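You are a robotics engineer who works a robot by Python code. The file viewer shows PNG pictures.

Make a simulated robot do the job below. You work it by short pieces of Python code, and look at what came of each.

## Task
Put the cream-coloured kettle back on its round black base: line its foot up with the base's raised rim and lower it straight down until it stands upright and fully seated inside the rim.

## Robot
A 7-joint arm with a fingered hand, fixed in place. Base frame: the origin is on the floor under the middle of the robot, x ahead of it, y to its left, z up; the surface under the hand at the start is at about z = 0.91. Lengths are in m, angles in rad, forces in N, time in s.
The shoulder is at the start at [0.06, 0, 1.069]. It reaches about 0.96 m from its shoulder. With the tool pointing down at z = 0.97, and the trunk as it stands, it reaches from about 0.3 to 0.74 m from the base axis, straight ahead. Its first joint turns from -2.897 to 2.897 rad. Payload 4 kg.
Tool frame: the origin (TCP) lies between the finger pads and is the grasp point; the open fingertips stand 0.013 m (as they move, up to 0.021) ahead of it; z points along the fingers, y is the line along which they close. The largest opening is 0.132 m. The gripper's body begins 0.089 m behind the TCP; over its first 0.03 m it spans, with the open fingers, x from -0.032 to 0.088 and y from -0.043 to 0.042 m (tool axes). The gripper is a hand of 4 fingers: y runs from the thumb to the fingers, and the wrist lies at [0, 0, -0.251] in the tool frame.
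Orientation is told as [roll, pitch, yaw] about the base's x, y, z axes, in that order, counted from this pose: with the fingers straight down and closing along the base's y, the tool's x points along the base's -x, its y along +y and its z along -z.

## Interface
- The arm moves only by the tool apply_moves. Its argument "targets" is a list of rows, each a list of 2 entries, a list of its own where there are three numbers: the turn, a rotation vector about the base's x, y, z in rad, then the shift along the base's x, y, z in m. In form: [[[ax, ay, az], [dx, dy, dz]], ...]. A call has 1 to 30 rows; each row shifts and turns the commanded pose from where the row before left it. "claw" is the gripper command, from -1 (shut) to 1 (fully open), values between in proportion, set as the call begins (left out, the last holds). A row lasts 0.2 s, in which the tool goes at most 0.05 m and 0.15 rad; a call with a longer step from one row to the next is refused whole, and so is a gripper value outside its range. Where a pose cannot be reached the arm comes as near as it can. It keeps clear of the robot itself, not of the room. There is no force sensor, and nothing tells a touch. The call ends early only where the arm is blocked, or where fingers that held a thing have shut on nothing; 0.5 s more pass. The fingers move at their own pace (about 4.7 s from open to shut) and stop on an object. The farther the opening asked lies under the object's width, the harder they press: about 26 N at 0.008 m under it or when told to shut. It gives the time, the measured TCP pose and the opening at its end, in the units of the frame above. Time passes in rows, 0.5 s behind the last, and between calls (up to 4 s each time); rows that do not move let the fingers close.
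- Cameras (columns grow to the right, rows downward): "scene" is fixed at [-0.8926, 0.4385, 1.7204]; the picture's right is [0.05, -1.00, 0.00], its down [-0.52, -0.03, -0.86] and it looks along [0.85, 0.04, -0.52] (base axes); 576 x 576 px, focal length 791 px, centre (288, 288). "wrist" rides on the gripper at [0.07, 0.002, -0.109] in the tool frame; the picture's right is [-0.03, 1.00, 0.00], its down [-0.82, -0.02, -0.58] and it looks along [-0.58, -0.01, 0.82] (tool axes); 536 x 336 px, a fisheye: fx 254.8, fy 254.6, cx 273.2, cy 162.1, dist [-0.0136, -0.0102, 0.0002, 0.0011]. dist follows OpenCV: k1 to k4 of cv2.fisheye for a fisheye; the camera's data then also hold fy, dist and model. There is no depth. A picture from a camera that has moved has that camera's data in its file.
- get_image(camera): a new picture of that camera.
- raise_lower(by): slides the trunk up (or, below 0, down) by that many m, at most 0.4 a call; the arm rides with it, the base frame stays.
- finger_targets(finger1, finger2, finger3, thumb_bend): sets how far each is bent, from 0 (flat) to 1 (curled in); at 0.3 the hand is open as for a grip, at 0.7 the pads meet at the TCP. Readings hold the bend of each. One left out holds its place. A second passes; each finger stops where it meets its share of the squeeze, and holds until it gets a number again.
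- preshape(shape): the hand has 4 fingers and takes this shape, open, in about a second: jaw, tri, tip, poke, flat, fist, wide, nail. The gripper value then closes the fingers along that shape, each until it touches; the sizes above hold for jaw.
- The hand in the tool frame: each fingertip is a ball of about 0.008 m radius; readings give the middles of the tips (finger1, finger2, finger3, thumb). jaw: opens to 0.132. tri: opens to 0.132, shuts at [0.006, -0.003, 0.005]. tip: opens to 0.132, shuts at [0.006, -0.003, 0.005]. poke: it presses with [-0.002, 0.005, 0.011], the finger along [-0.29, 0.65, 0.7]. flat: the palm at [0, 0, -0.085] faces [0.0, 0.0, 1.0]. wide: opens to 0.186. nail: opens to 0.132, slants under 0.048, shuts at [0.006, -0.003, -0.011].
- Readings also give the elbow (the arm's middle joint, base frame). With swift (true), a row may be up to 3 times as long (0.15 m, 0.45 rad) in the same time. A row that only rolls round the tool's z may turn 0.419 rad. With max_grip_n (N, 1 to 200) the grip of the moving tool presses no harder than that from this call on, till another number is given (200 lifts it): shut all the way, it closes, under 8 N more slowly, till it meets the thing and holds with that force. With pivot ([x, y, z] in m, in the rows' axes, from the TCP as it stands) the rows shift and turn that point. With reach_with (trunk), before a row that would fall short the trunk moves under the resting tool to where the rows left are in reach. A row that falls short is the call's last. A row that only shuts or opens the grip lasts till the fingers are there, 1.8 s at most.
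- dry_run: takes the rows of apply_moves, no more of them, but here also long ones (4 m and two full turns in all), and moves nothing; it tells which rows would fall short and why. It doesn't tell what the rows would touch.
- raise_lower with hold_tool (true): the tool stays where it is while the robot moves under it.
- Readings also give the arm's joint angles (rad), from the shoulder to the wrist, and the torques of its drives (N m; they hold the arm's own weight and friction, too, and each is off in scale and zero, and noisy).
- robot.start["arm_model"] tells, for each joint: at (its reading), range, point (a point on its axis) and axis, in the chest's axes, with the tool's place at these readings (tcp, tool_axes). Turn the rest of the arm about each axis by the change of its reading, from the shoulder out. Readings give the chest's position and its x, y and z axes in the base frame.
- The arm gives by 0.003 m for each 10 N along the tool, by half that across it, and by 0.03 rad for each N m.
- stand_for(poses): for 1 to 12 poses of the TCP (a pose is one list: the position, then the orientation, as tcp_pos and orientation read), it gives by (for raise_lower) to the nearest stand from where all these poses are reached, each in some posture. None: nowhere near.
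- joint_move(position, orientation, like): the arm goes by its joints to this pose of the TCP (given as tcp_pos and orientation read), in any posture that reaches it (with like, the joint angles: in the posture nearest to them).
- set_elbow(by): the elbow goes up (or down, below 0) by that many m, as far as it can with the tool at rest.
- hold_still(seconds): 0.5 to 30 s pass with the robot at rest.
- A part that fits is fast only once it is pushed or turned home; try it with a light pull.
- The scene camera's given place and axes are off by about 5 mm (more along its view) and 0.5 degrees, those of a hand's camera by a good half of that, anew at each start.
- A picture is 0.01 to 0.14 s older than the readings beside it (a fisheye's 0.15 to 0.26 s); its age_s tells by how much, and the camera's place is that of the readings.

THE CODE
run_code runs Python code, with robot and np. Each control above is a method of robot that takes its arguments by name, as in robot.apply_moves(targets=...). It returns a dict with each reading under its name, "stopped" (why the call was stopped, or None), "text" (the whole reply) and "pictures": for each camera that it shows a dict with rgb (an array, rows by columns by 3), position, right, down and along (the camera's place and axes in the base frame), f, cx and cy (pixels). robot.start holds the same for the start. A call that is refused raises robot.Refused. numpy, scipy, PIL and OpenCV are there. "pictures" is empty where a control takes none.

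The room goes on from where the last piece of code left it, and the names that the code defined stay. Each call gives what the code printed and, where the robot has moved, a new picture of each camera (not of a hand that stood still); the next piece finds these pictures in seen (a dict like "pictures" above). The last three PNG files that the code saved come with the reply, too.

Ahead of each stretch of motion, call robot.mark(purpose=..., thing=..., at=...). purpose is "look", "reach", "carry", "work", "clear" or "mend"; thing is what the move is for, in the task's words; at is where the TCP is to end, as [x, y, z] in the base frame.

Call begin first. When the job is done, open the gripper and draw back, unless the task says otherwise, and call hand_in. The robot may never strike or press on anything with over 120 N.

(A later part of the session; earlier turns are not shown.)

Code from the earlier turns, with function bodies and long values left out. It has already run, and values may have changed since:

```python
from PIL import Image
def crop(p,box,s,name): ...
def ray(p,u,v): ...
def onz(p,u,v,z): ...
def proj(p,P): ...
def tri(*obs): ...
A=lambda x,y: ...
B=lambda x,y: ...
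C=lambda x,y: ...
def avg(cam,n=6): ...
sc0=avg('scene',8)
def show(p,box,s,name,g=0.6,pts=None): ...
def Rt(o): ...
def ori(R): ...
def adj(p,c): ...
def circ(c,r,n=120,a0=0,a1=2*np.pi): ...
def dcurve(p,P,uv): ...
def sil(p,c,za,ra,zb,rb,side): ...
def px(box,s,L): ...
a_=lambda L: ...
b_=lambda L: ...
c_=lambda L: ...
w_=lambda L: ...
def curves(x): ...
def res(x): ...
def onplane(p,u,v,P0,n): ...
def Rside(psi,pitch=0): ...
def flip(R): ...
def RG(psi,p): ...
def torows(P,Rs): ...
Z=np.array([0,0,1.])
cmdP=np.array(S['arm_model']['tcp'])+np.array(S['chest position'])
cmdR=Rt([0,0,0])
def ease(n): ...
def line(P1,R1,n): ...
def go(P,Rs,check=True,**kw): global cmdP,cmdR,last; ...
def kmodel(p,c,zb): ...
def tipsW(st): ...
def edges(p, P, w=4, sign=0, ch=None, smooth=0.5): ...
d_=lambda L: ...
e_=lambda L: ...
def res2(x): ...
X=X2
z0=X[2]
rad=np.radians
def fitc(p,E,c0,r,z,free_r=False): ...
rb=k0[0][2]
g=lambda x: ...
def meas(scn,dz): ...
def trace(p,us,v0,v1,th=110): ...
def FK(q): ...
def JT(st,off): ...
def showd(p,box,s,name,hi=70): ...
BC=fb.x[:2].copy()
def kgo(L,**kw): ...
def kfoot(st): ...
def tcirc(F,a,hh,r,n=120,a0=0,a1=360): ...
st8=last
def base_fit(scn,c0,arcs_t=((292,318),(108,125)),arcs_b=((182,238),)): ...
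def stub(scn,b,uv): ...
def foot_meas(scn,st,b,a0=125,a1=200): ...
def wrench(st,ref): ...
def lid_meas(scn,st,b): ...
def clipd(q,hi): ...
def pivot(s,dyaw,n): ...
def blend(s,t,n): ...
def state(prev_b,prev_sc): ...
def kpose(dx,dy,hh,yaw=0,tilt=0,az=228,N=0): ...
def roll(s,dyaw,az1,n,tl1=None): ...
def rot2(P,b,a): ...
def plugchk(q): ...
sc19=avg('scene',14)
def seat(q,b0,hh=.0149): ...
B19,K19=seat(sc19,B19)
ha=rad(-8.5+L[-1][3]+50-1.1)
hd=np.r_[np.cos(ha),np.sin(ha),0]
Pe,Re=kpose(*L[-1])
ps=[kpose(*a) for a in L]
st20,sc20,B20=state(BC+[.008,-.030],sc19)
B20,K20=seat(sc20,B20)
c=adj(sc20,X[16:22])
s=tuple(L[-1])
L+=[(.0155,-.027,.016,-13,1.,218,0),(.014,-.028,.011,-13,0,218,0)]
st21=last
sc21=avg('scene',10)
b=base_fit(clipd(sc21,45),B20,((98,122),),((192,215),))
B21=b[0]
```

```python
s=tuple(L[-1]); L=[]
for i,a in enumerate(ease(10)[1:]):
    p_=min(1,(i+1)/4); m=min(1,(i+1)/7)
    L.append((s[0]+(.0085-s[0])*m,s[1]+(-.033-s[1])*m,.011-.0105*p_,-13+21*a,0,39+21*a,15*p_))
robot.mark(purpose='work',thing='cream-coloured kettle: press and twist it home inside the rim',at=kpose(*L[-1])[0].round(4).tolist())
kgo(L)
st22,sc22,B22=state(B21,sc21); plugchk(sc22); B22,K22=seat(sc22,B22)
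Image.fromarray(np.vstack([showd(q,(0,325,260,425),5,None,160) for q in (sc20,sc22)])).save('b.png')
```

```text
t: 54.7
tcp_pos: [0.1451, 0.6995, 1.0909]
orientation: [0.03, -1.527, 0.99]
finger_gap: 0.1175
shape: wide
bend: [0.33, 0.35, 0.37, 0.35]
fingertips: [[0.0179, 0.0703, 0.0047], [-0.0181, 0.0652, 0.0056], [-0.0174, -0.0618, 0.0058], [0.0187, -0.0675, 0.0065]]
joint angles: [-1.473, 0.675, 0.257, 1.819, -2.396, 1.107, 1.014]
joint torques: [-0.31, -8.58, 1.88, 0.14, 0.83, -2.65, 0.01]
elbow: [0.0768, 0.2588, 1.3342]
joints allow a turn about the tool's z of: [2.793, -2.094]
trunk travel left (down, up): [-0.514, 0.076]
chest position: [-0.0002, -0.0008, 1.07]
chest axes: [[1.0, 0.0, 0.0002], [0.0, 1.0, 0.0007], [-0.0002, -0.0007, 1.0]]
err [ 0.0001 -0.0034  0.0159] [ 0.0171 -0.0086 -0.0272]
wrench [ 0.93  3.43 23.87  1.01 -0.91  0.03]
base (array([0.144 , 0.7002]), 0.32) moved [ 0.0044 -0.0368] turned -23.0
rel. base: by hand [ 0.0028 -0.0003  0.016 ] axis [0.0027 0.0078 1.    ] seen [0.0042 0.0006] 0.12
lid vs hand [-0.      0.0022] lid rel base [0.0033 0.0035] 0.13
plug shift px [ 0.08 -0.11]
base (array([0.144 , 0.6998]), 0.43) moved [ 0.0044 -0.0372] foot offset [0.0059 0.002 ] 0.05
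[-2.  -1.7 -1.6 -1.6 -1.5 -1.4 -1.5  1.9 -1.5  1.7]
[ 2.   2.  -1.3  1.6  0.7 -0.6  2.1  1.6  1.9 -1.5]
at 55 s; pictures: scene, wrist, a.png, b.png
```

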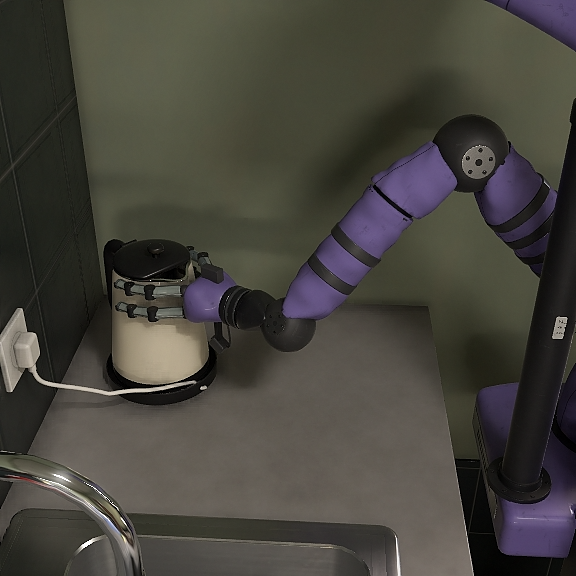

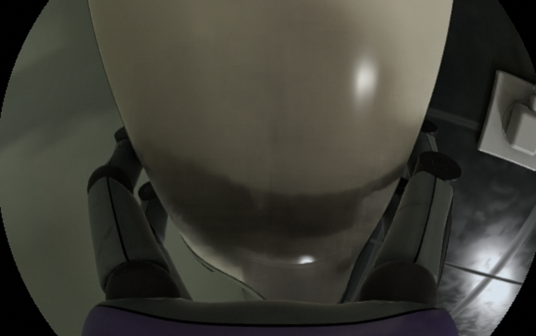

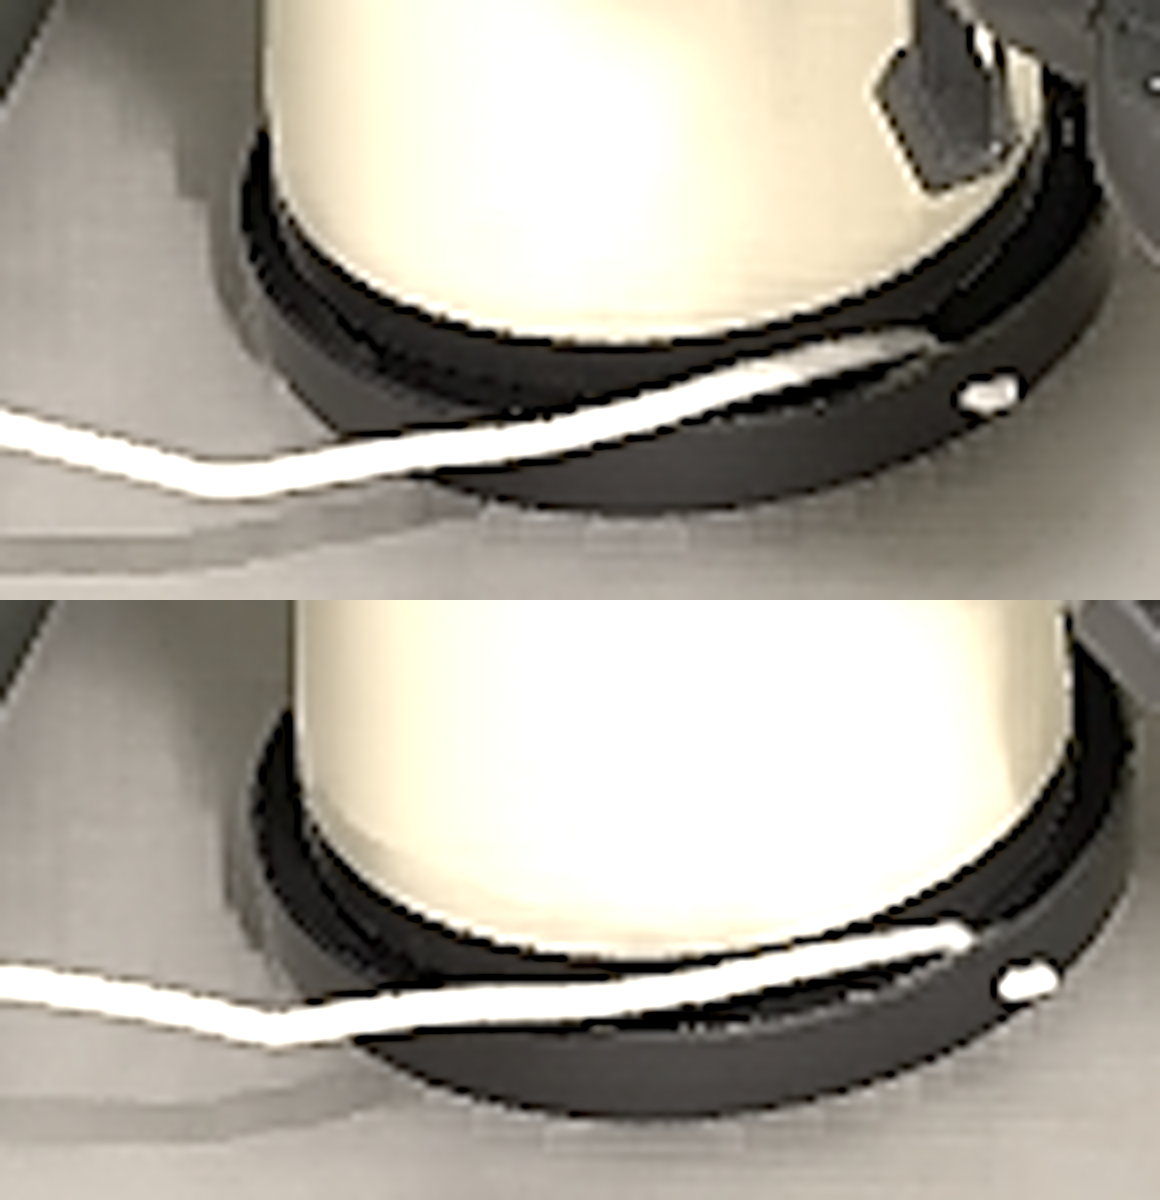

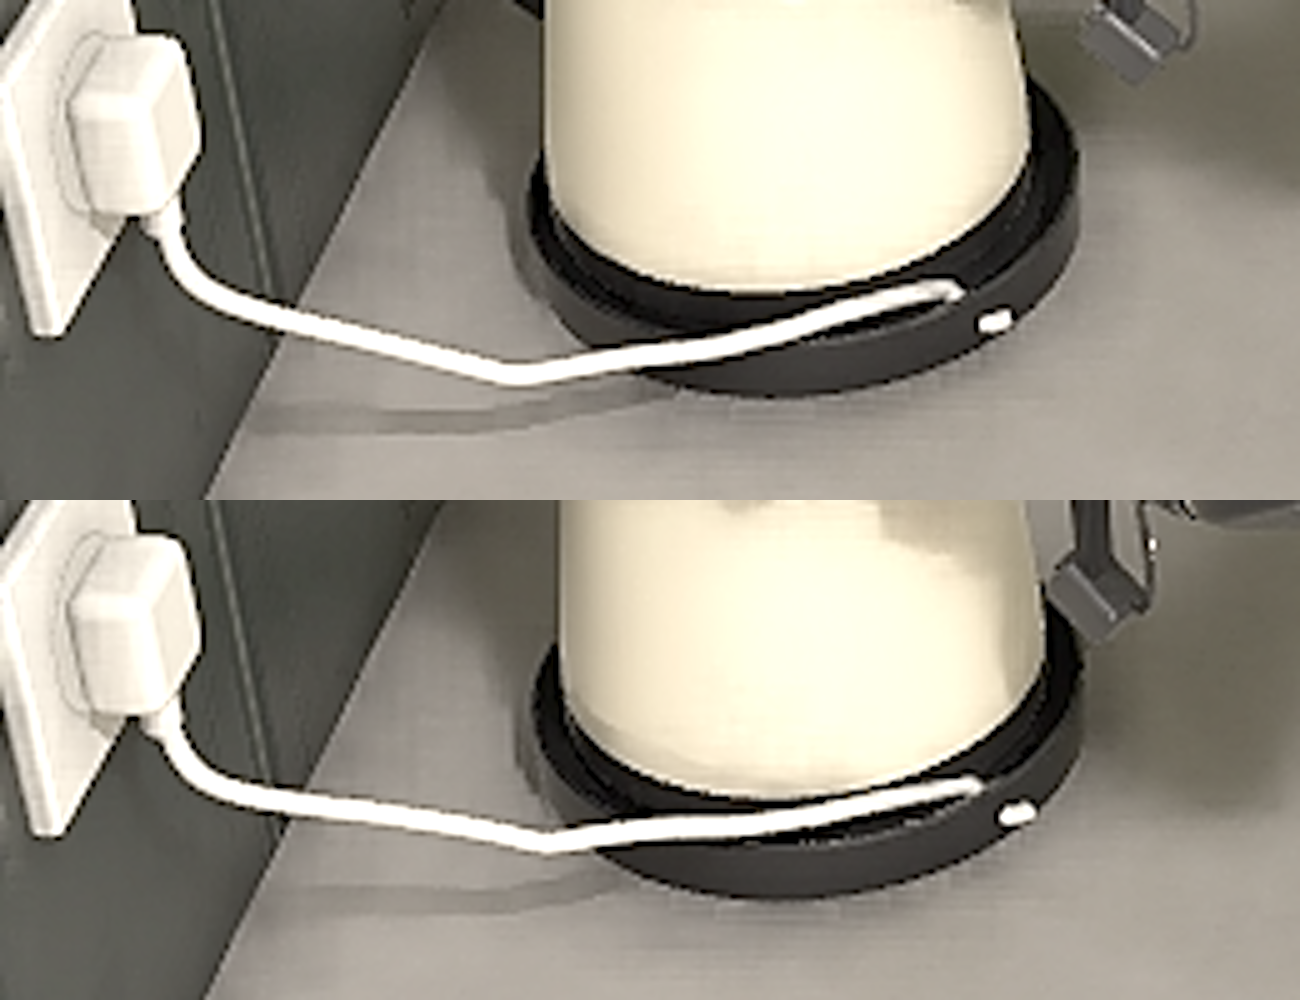

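```python
s=tuple(L[-1])
L=blend(s,(s[0]-.001,s[1]-.0005,-.001,s[3]+8,0,s[5]+8,15),5); s=L[-1]
L+=blend(s,(.008,-.034,.002,s[3]-1.4,0,s[5],2),3)
robot.mark(purpose='work',thing='cream-coloured kettle: press and twist it home inside the rim',at=kpose(*L[-1])[0].round(4).tolist())
kgo(L)
st23,sc23,B23=state(B22,sc22); plugchk(sc23); B23,K23=seat(sc23,B23)
c=adj(sc23,X[16:22]); show(c,(80,222,235,412),6,'b.png',0.5,pts=kmodel(c,K23,z0+.0149))
```

```text
t: 56.5
tcp_pos: [0.144, 0.6997, 1.091]
orientation: [0.013, -1.548, 1.142]
finger_gap: 0.1175
shape: wide
bend: [0.33, 0.35, 0.37, 0.35]
fingertips: [[0.0179, 0.0703, 0.0047], [-0.0181, 0.0652, 0.0056], [-0.0174, -0.0618, 0.0058], [0.0187, -0.0675, 0.0065]]
joint angles: [-1.408, 0.653, 0.262, 1.892, -2.609, 1.075, 1.133]
joint torques: [-0.37, -9.32, 0.37, -0.23, 0.82, -1.67, -0.16]
elbow: [0.0913, 0.2511, 1.3392]
joints allow a turn about the tool's z of: [2.618, -2.094]
trunk travel left (down, up): [-0.514, 0.076]
chest position: [0.0, -0.0006, 1.07]
chest axes: [[1.0, 0.0, 0.0], [0.0, 1.0, 0.0004], [0.0, -0.0004, 1.0]]
err [-0.0007 -0.0018  0.0145] [ 0.0092 -0.0034 -0.0074]
wrench [ 0.31  8.09 20.69  0.39 -0.62  0.32]
base (array([0.1439, 0.6999]), 0.23) moved [ 0.0043 -0.0371] turned -22.5
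rel. base: by hand [0.0032 0.0035 0.0161] axis [-0.0077 -0.0107  0.9999] seen [0.0041 0.002 ] 0.08
lid vs hand [-0.0013 -0.0002] lid rel base [0.0004 0.0012] 0.56
plug shift px [ 0.1  -0.13]
base (array([0.1439, 0.6998]), 0.39) moved [ 0.0043 -0.0372] foot offset [0.0048 0.0016] 0.07
[ 2.1 -1.7 -1.7 -1.6 -1.7 -1.3 -1.7 -2.5  0.2  0.4]
[ 2.4  2.2 -1.4  2.5 -1.5  1.3 -1.8 -2.5 -1.9 -0.9]
at 57 s; pictures: scene, wrist, a.png, b.png
```

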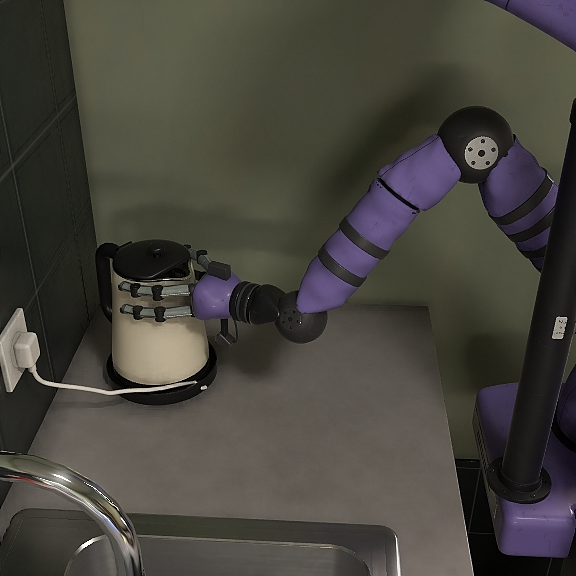

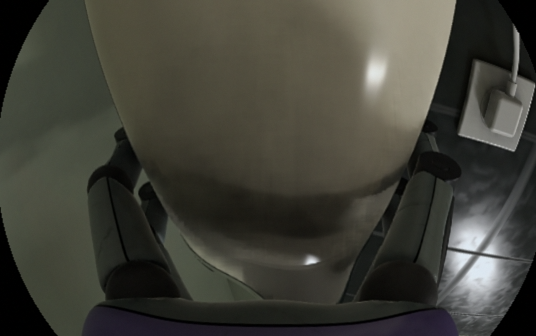

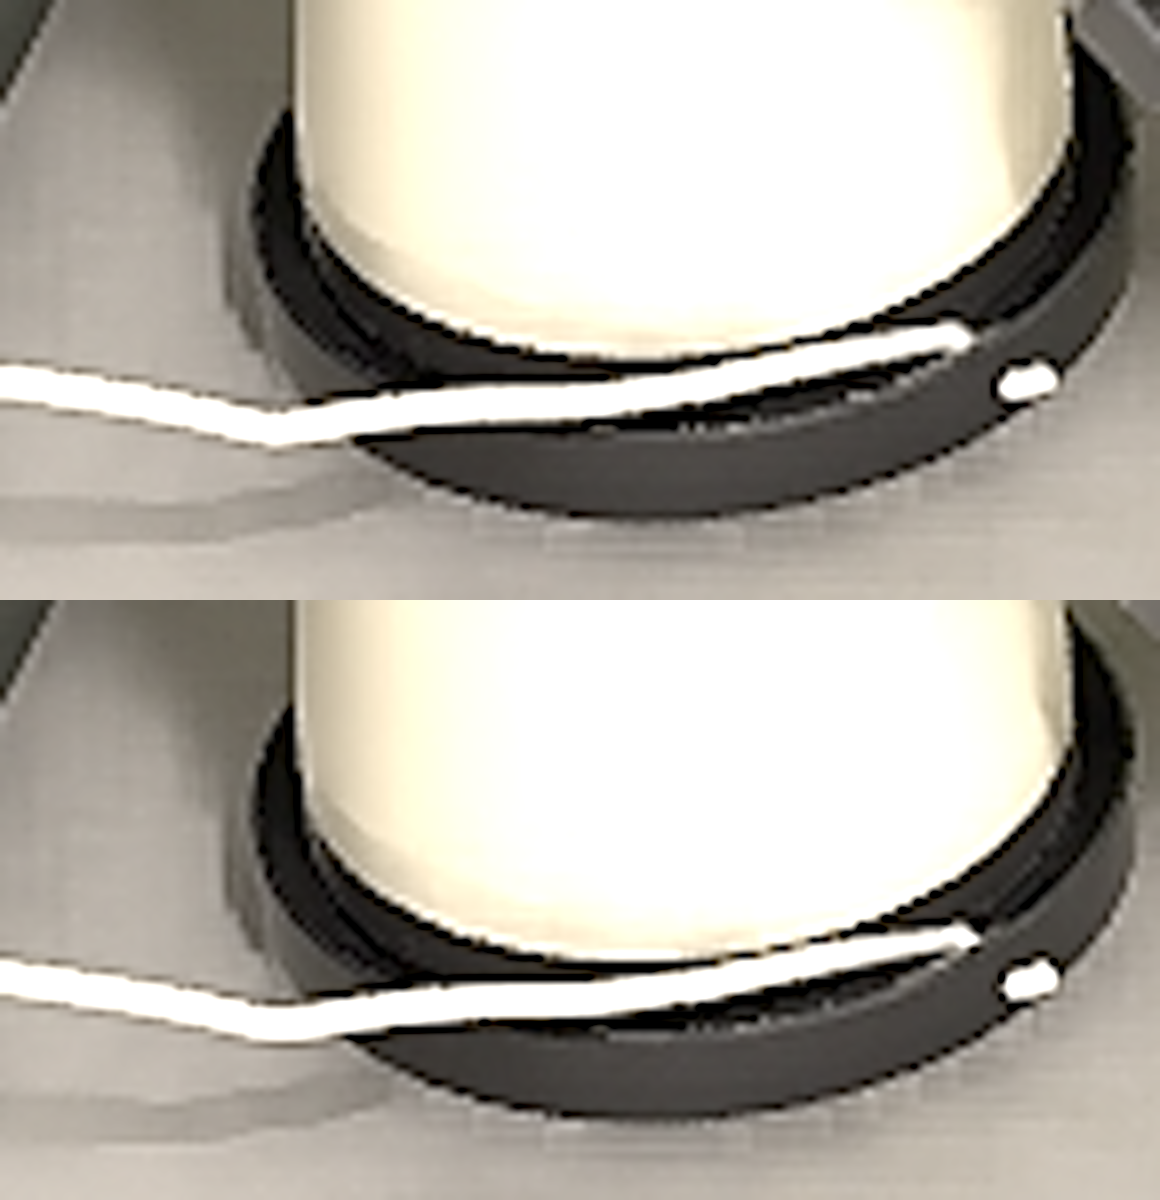

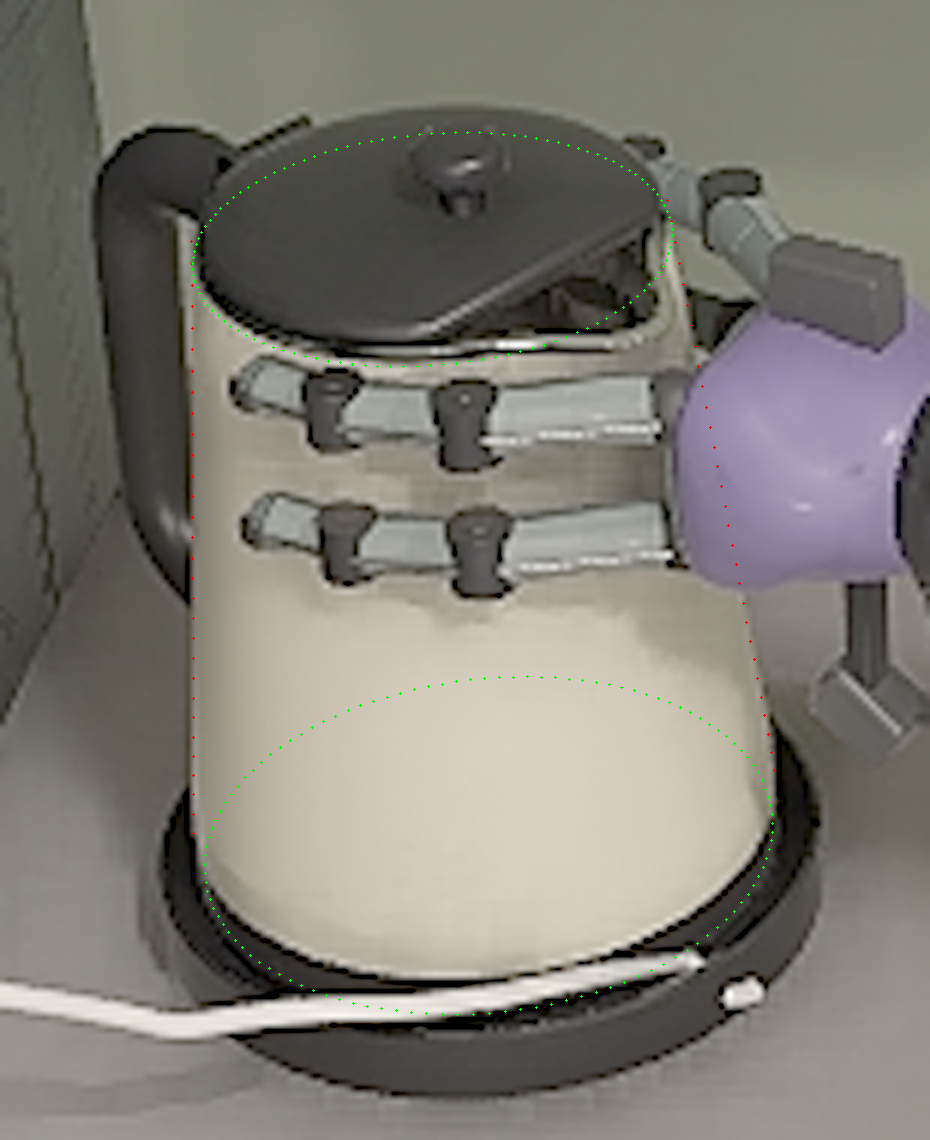

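```python
s=tuple(L[-1]); Pe,Re=kpose(s[0],s[1]-.001,.007,s[3]-.3,0,s[5],2); hb=Re[:,2]*[1,1,0]; hb/=np.linalg.norm(hb)
end=Pe-.14*hb+.06*Z
print(robot.dry_run(targets=torows([cmdP,Pe,end],[cmdR,Re,Re]))['text'])
robot.mark(purpose='clear',thing='cream-coloured kettle',at=end.round(3).tolist())
r=go([cmdP,(cmdP+Pe)/2,Pe,Pe],[cmdR,Re,Re,Re],check=False,claw=1)
if r['finger_gap']>0.135:
    go([Pe-.14*hb*a+.06*Z*a**1.5 for a in ease(7)],[Re]*8)
sc24=avg('scene',14); plugchk(sc24); B24,K24=seat(sc24,B23,.0158); print(seat(sc23,B23,.0158)); print(stub(sc24,B24,(203,387)))
c=adj(sc24,X[16:22]); show(c,(80,222,250,412),6,'b.png',0.5,pts=kmodel(c,K24,z0+.0158))
Image.fromarray(np.vstack([showd(q,(75,340,230,415),8,None,130) for q in (sc23,sc24)])).save('a.png')
```

```text
every row is in reach
fingertips at the last pose, as now bent (base frame): [[0.025, 0.603, 1.124], [0.03, 0.603, 1.159], [0.146, 0.552, 1.159], [0.15, 0.548, 1.123]]
t: 58.2
tcp_pos: [0.1434, 0.6988, 1.0815]
orientation: [0.131, -1.536, 1.021]
finger_gap: 0.1856
shape: wide
bend: [0.01, 0.03, 0.02, 0.0]
fingertips: [[0.0178, 0.1029, -0.0133], [-0.0182, 0.101, -0.0118], [-0.0181, -0.1009, -0.0128], [0.0179, -0.1005, -0.014]]
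joint angles: [-1.407, 0.661, 0.264, 1.899, -2.611, 1.079, 1.141]
joint torques: [-0.63, -16.28, 1.59, -6.32, -0.51, 1.21, -0.06]
elbow: [0.0917, 0.256, 1.3416]
joints allow a turn about the tool's z of: [2.618, -2.094]
trunk travel left (down, up): [-0.514, 0.076]
chest position: [0.0003, -0.0008, 1.0684]
chest axes: [[1.0, 0.0, -0.0001], [0.0, 1.0, -0.0003], [0.0001, 0.0003, 1.0]]
err [-0.0013 -0.0017 -0.    ] [ 0.0002  0.0052 -0.0052]
t: 60.1
tcp_pos: [0.0862, 0.5717, 1.1412]
orientation: [0.133, -1.537, 1.022]
finger_gap: 0.1861
shape: wide
bend: [0.01, 0.03, 0.02, 0.0]
fingertips: [[0.0178, 0.1029, -0.0133], [-0.0182, 0.101, -0.0118], [-0.0181, -0.1009, -0.0128], [0.0179, -0.1005, -0.014]]
joint angles: [-1.457, 0.316, 0.372, 2.295, -2.419, 1.175, 1.131]
joint torques: [-1.25, -11.02, 1.19, -5.67, -0.41, 1.21, -0.05]
elbow: [0.0605, 0.1475, 1.4075]
joints allow a turn about the tool's z of: [1.92, -3.142]
trunk travel left (down, up): [-0.514, 0.076]
chest position: [0.0003, -0.0009, 1.0684]
chest axes: [[1.0, 0.0, -0.0001], [0.0, 1.0, -0.0001], [0.0001, 0.0001, 1.0]]
err [-0.0022 -0.0006 -0.0003] [ 0.0011  0.0047 -0.0022]
plug shift px [ 0.1  -0.13]
base (array([0.144 , 0.6997]), 0.38) moved [ 0.0044 -0.0373] foot offset [0.0038 0.0016] 0.06
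[-2.  -1.6 -1.6 -1.5 -1.6 -1.2 -1.6 -2.3  0.4  0.3]
[-2.   2.   2.   1.8  1.8  2.2  1.8  1.6 -2.  -0.8]
base (array([0.144 , 0.6998]), 0.41) moved [ 0.0044 -0.0372] foot offset [0.0036 0.0013] 0.07
[ 2.2 -1.7 -1.6 -1.6 -1.6 -1.3 -1.7 -2.5  0.3  0.4]
[ 2.3  2.2 -1.5  2.5 -1.5  1.2 -1.8 -2.5 -2.  -1. ]
(array([0.144 , 0.6998]), array([0.1476, 0.7011]))
(np.float64(0.0923), np.float64(235.3))
at 60 s; pictures: scene, wrist, b.png, a.png
```

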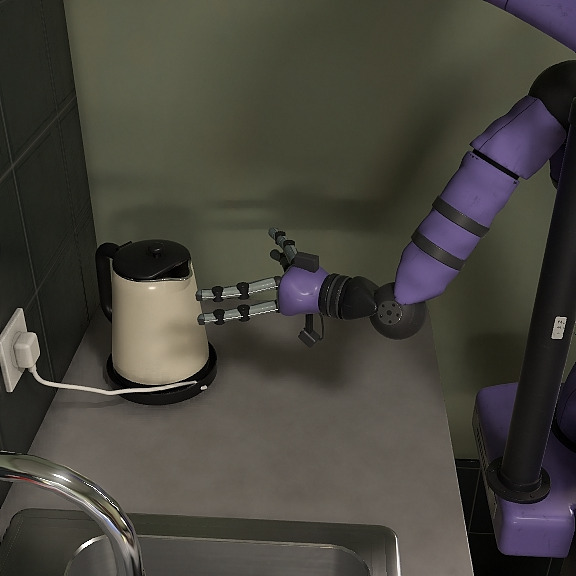

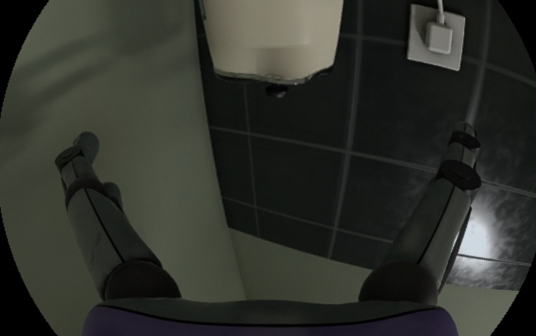

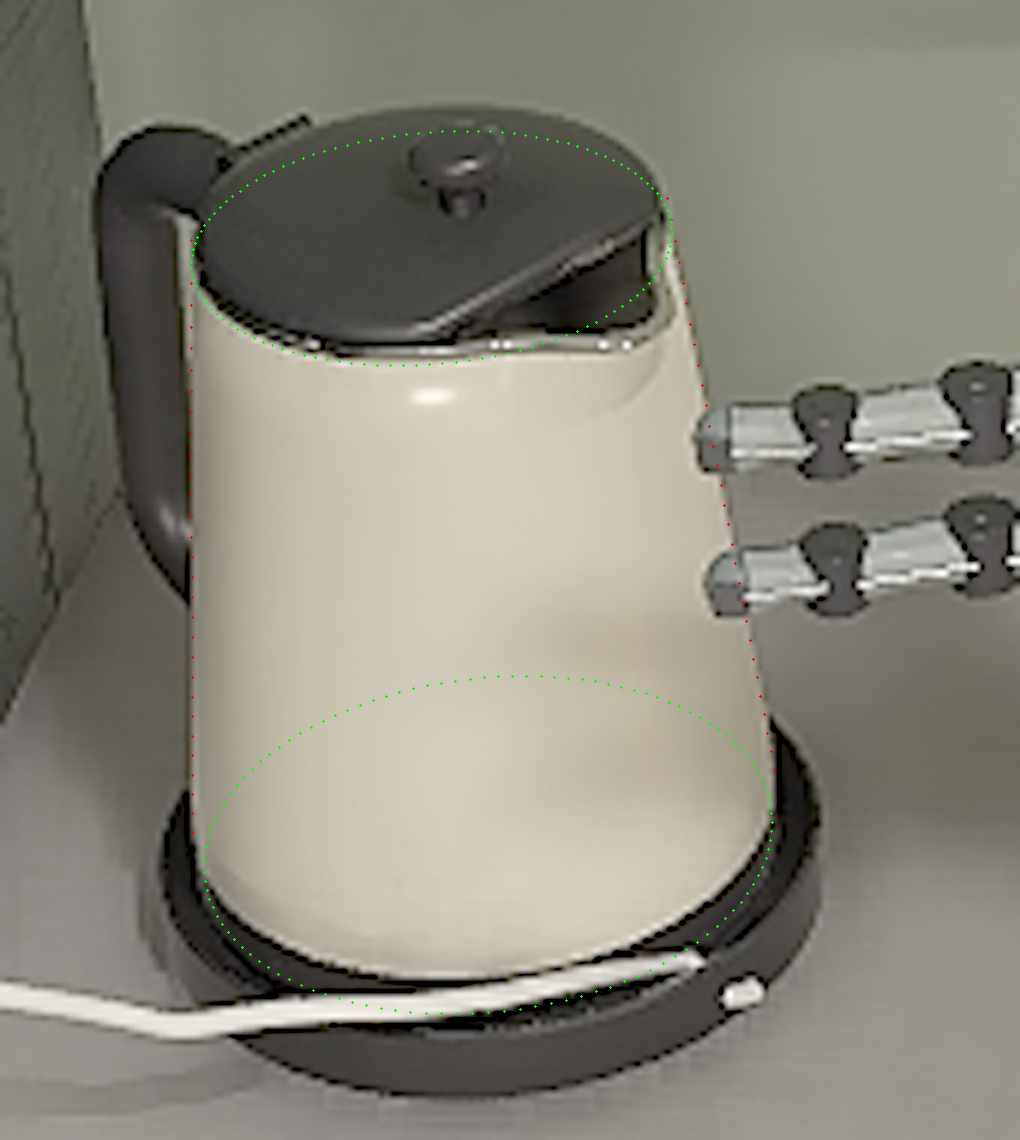

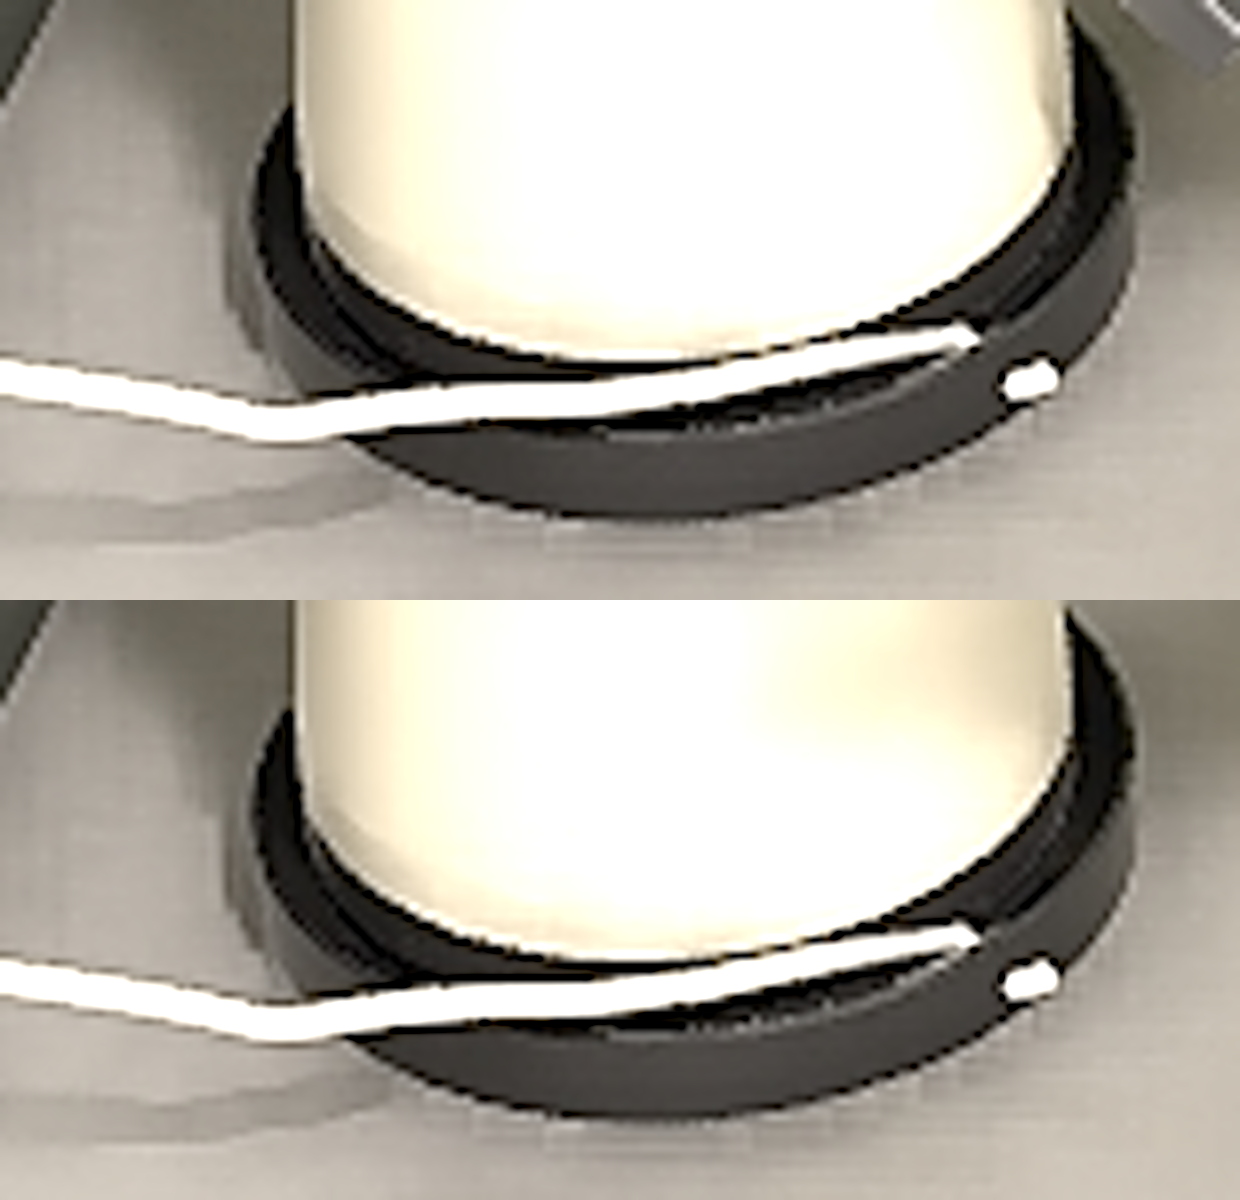

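```python
robot.hold_still(seconds=3)
sc25=avg('scene',14); wr25=avg('wrist',6); B25,K25=seat(sc25,B24,.0158)
def lean(q,k,zb,rng):
    c=adj(q,X[16:22]); out=[]
    for s_ in (-1,1):
        Pz=sil(c,np.array(k),zb+.012,X[5],zb+.195,X[6],s_)[rng]; Es=edges(c,Pz,w=2.5,sign=-s_,ch=[1,0,0])
        out.append(round(np.degrees(np.polyfit(Pz[:,2],Es[:,2]*1.28/791,1)[0]),2))
    return out
print('outline lean, deg: start',lean(sc0,X[:2],z0,slice(2,26)),'now',lean(sc25,K25,z0+.0158,slice(2,26)))
c=adj(wr25,X[22:28]); show(c,(170,0,380,110),6,'a.png',pts=kmodel(c,K25,z0+.0158))
```

```text
base (array([0.144 , 0.6997]), 0.38) moved [ 0.0044 -0.0373] foot offset [0.0038 0.0016] 0.06
[-2.  -1.6 -1.6 -1.5 -1.6 -1.2 -1.6 -2.3  0.4  0.3]
[-2.1  2.   2.   1.6  1.8  2.1  1.8  1.6 -2.  -0.8]
outline lean, deg: start [np.float64(0.34), np.float64(0.7)] now [np.float64(-0.21), np.float64(-0.35)]
at 63 s; pictures: scene, wrist, a.png
```

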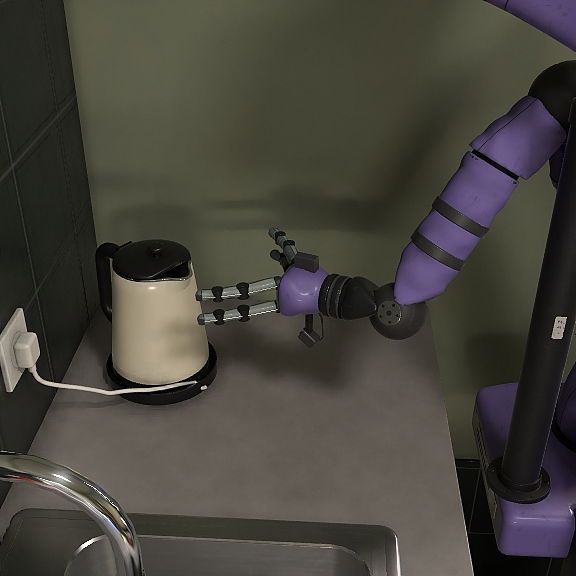

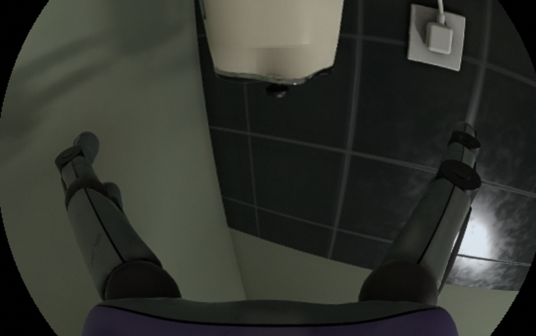

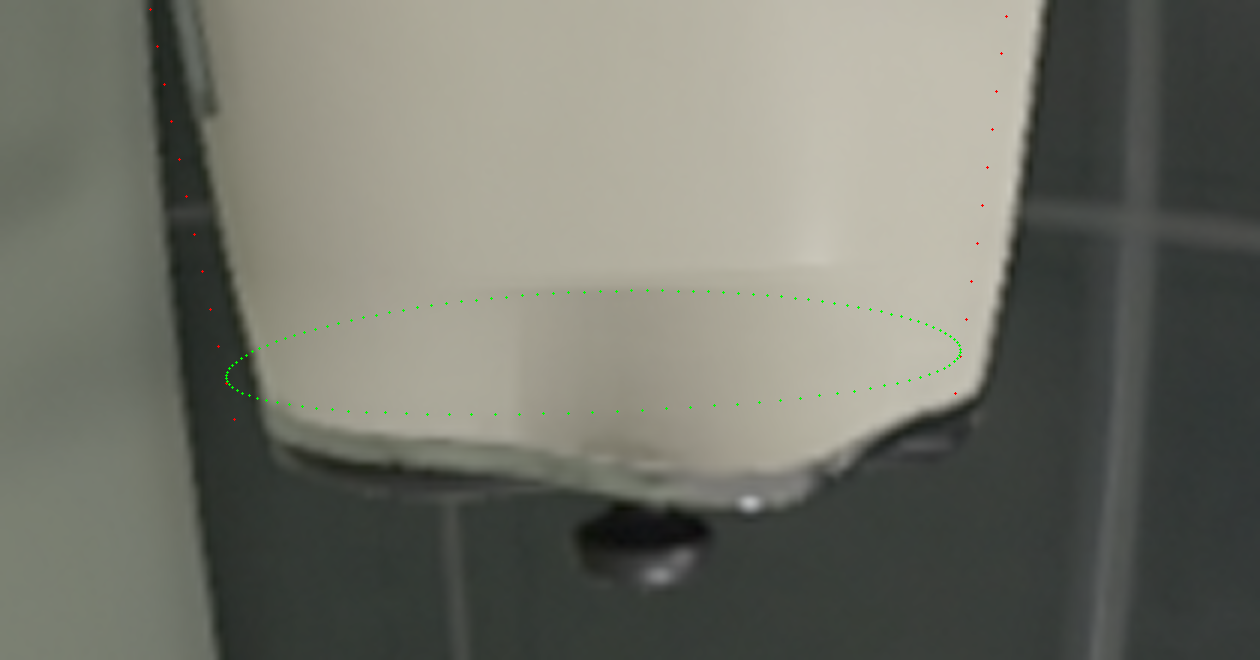

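Request:
hand_in()

```text
Handed in.
```

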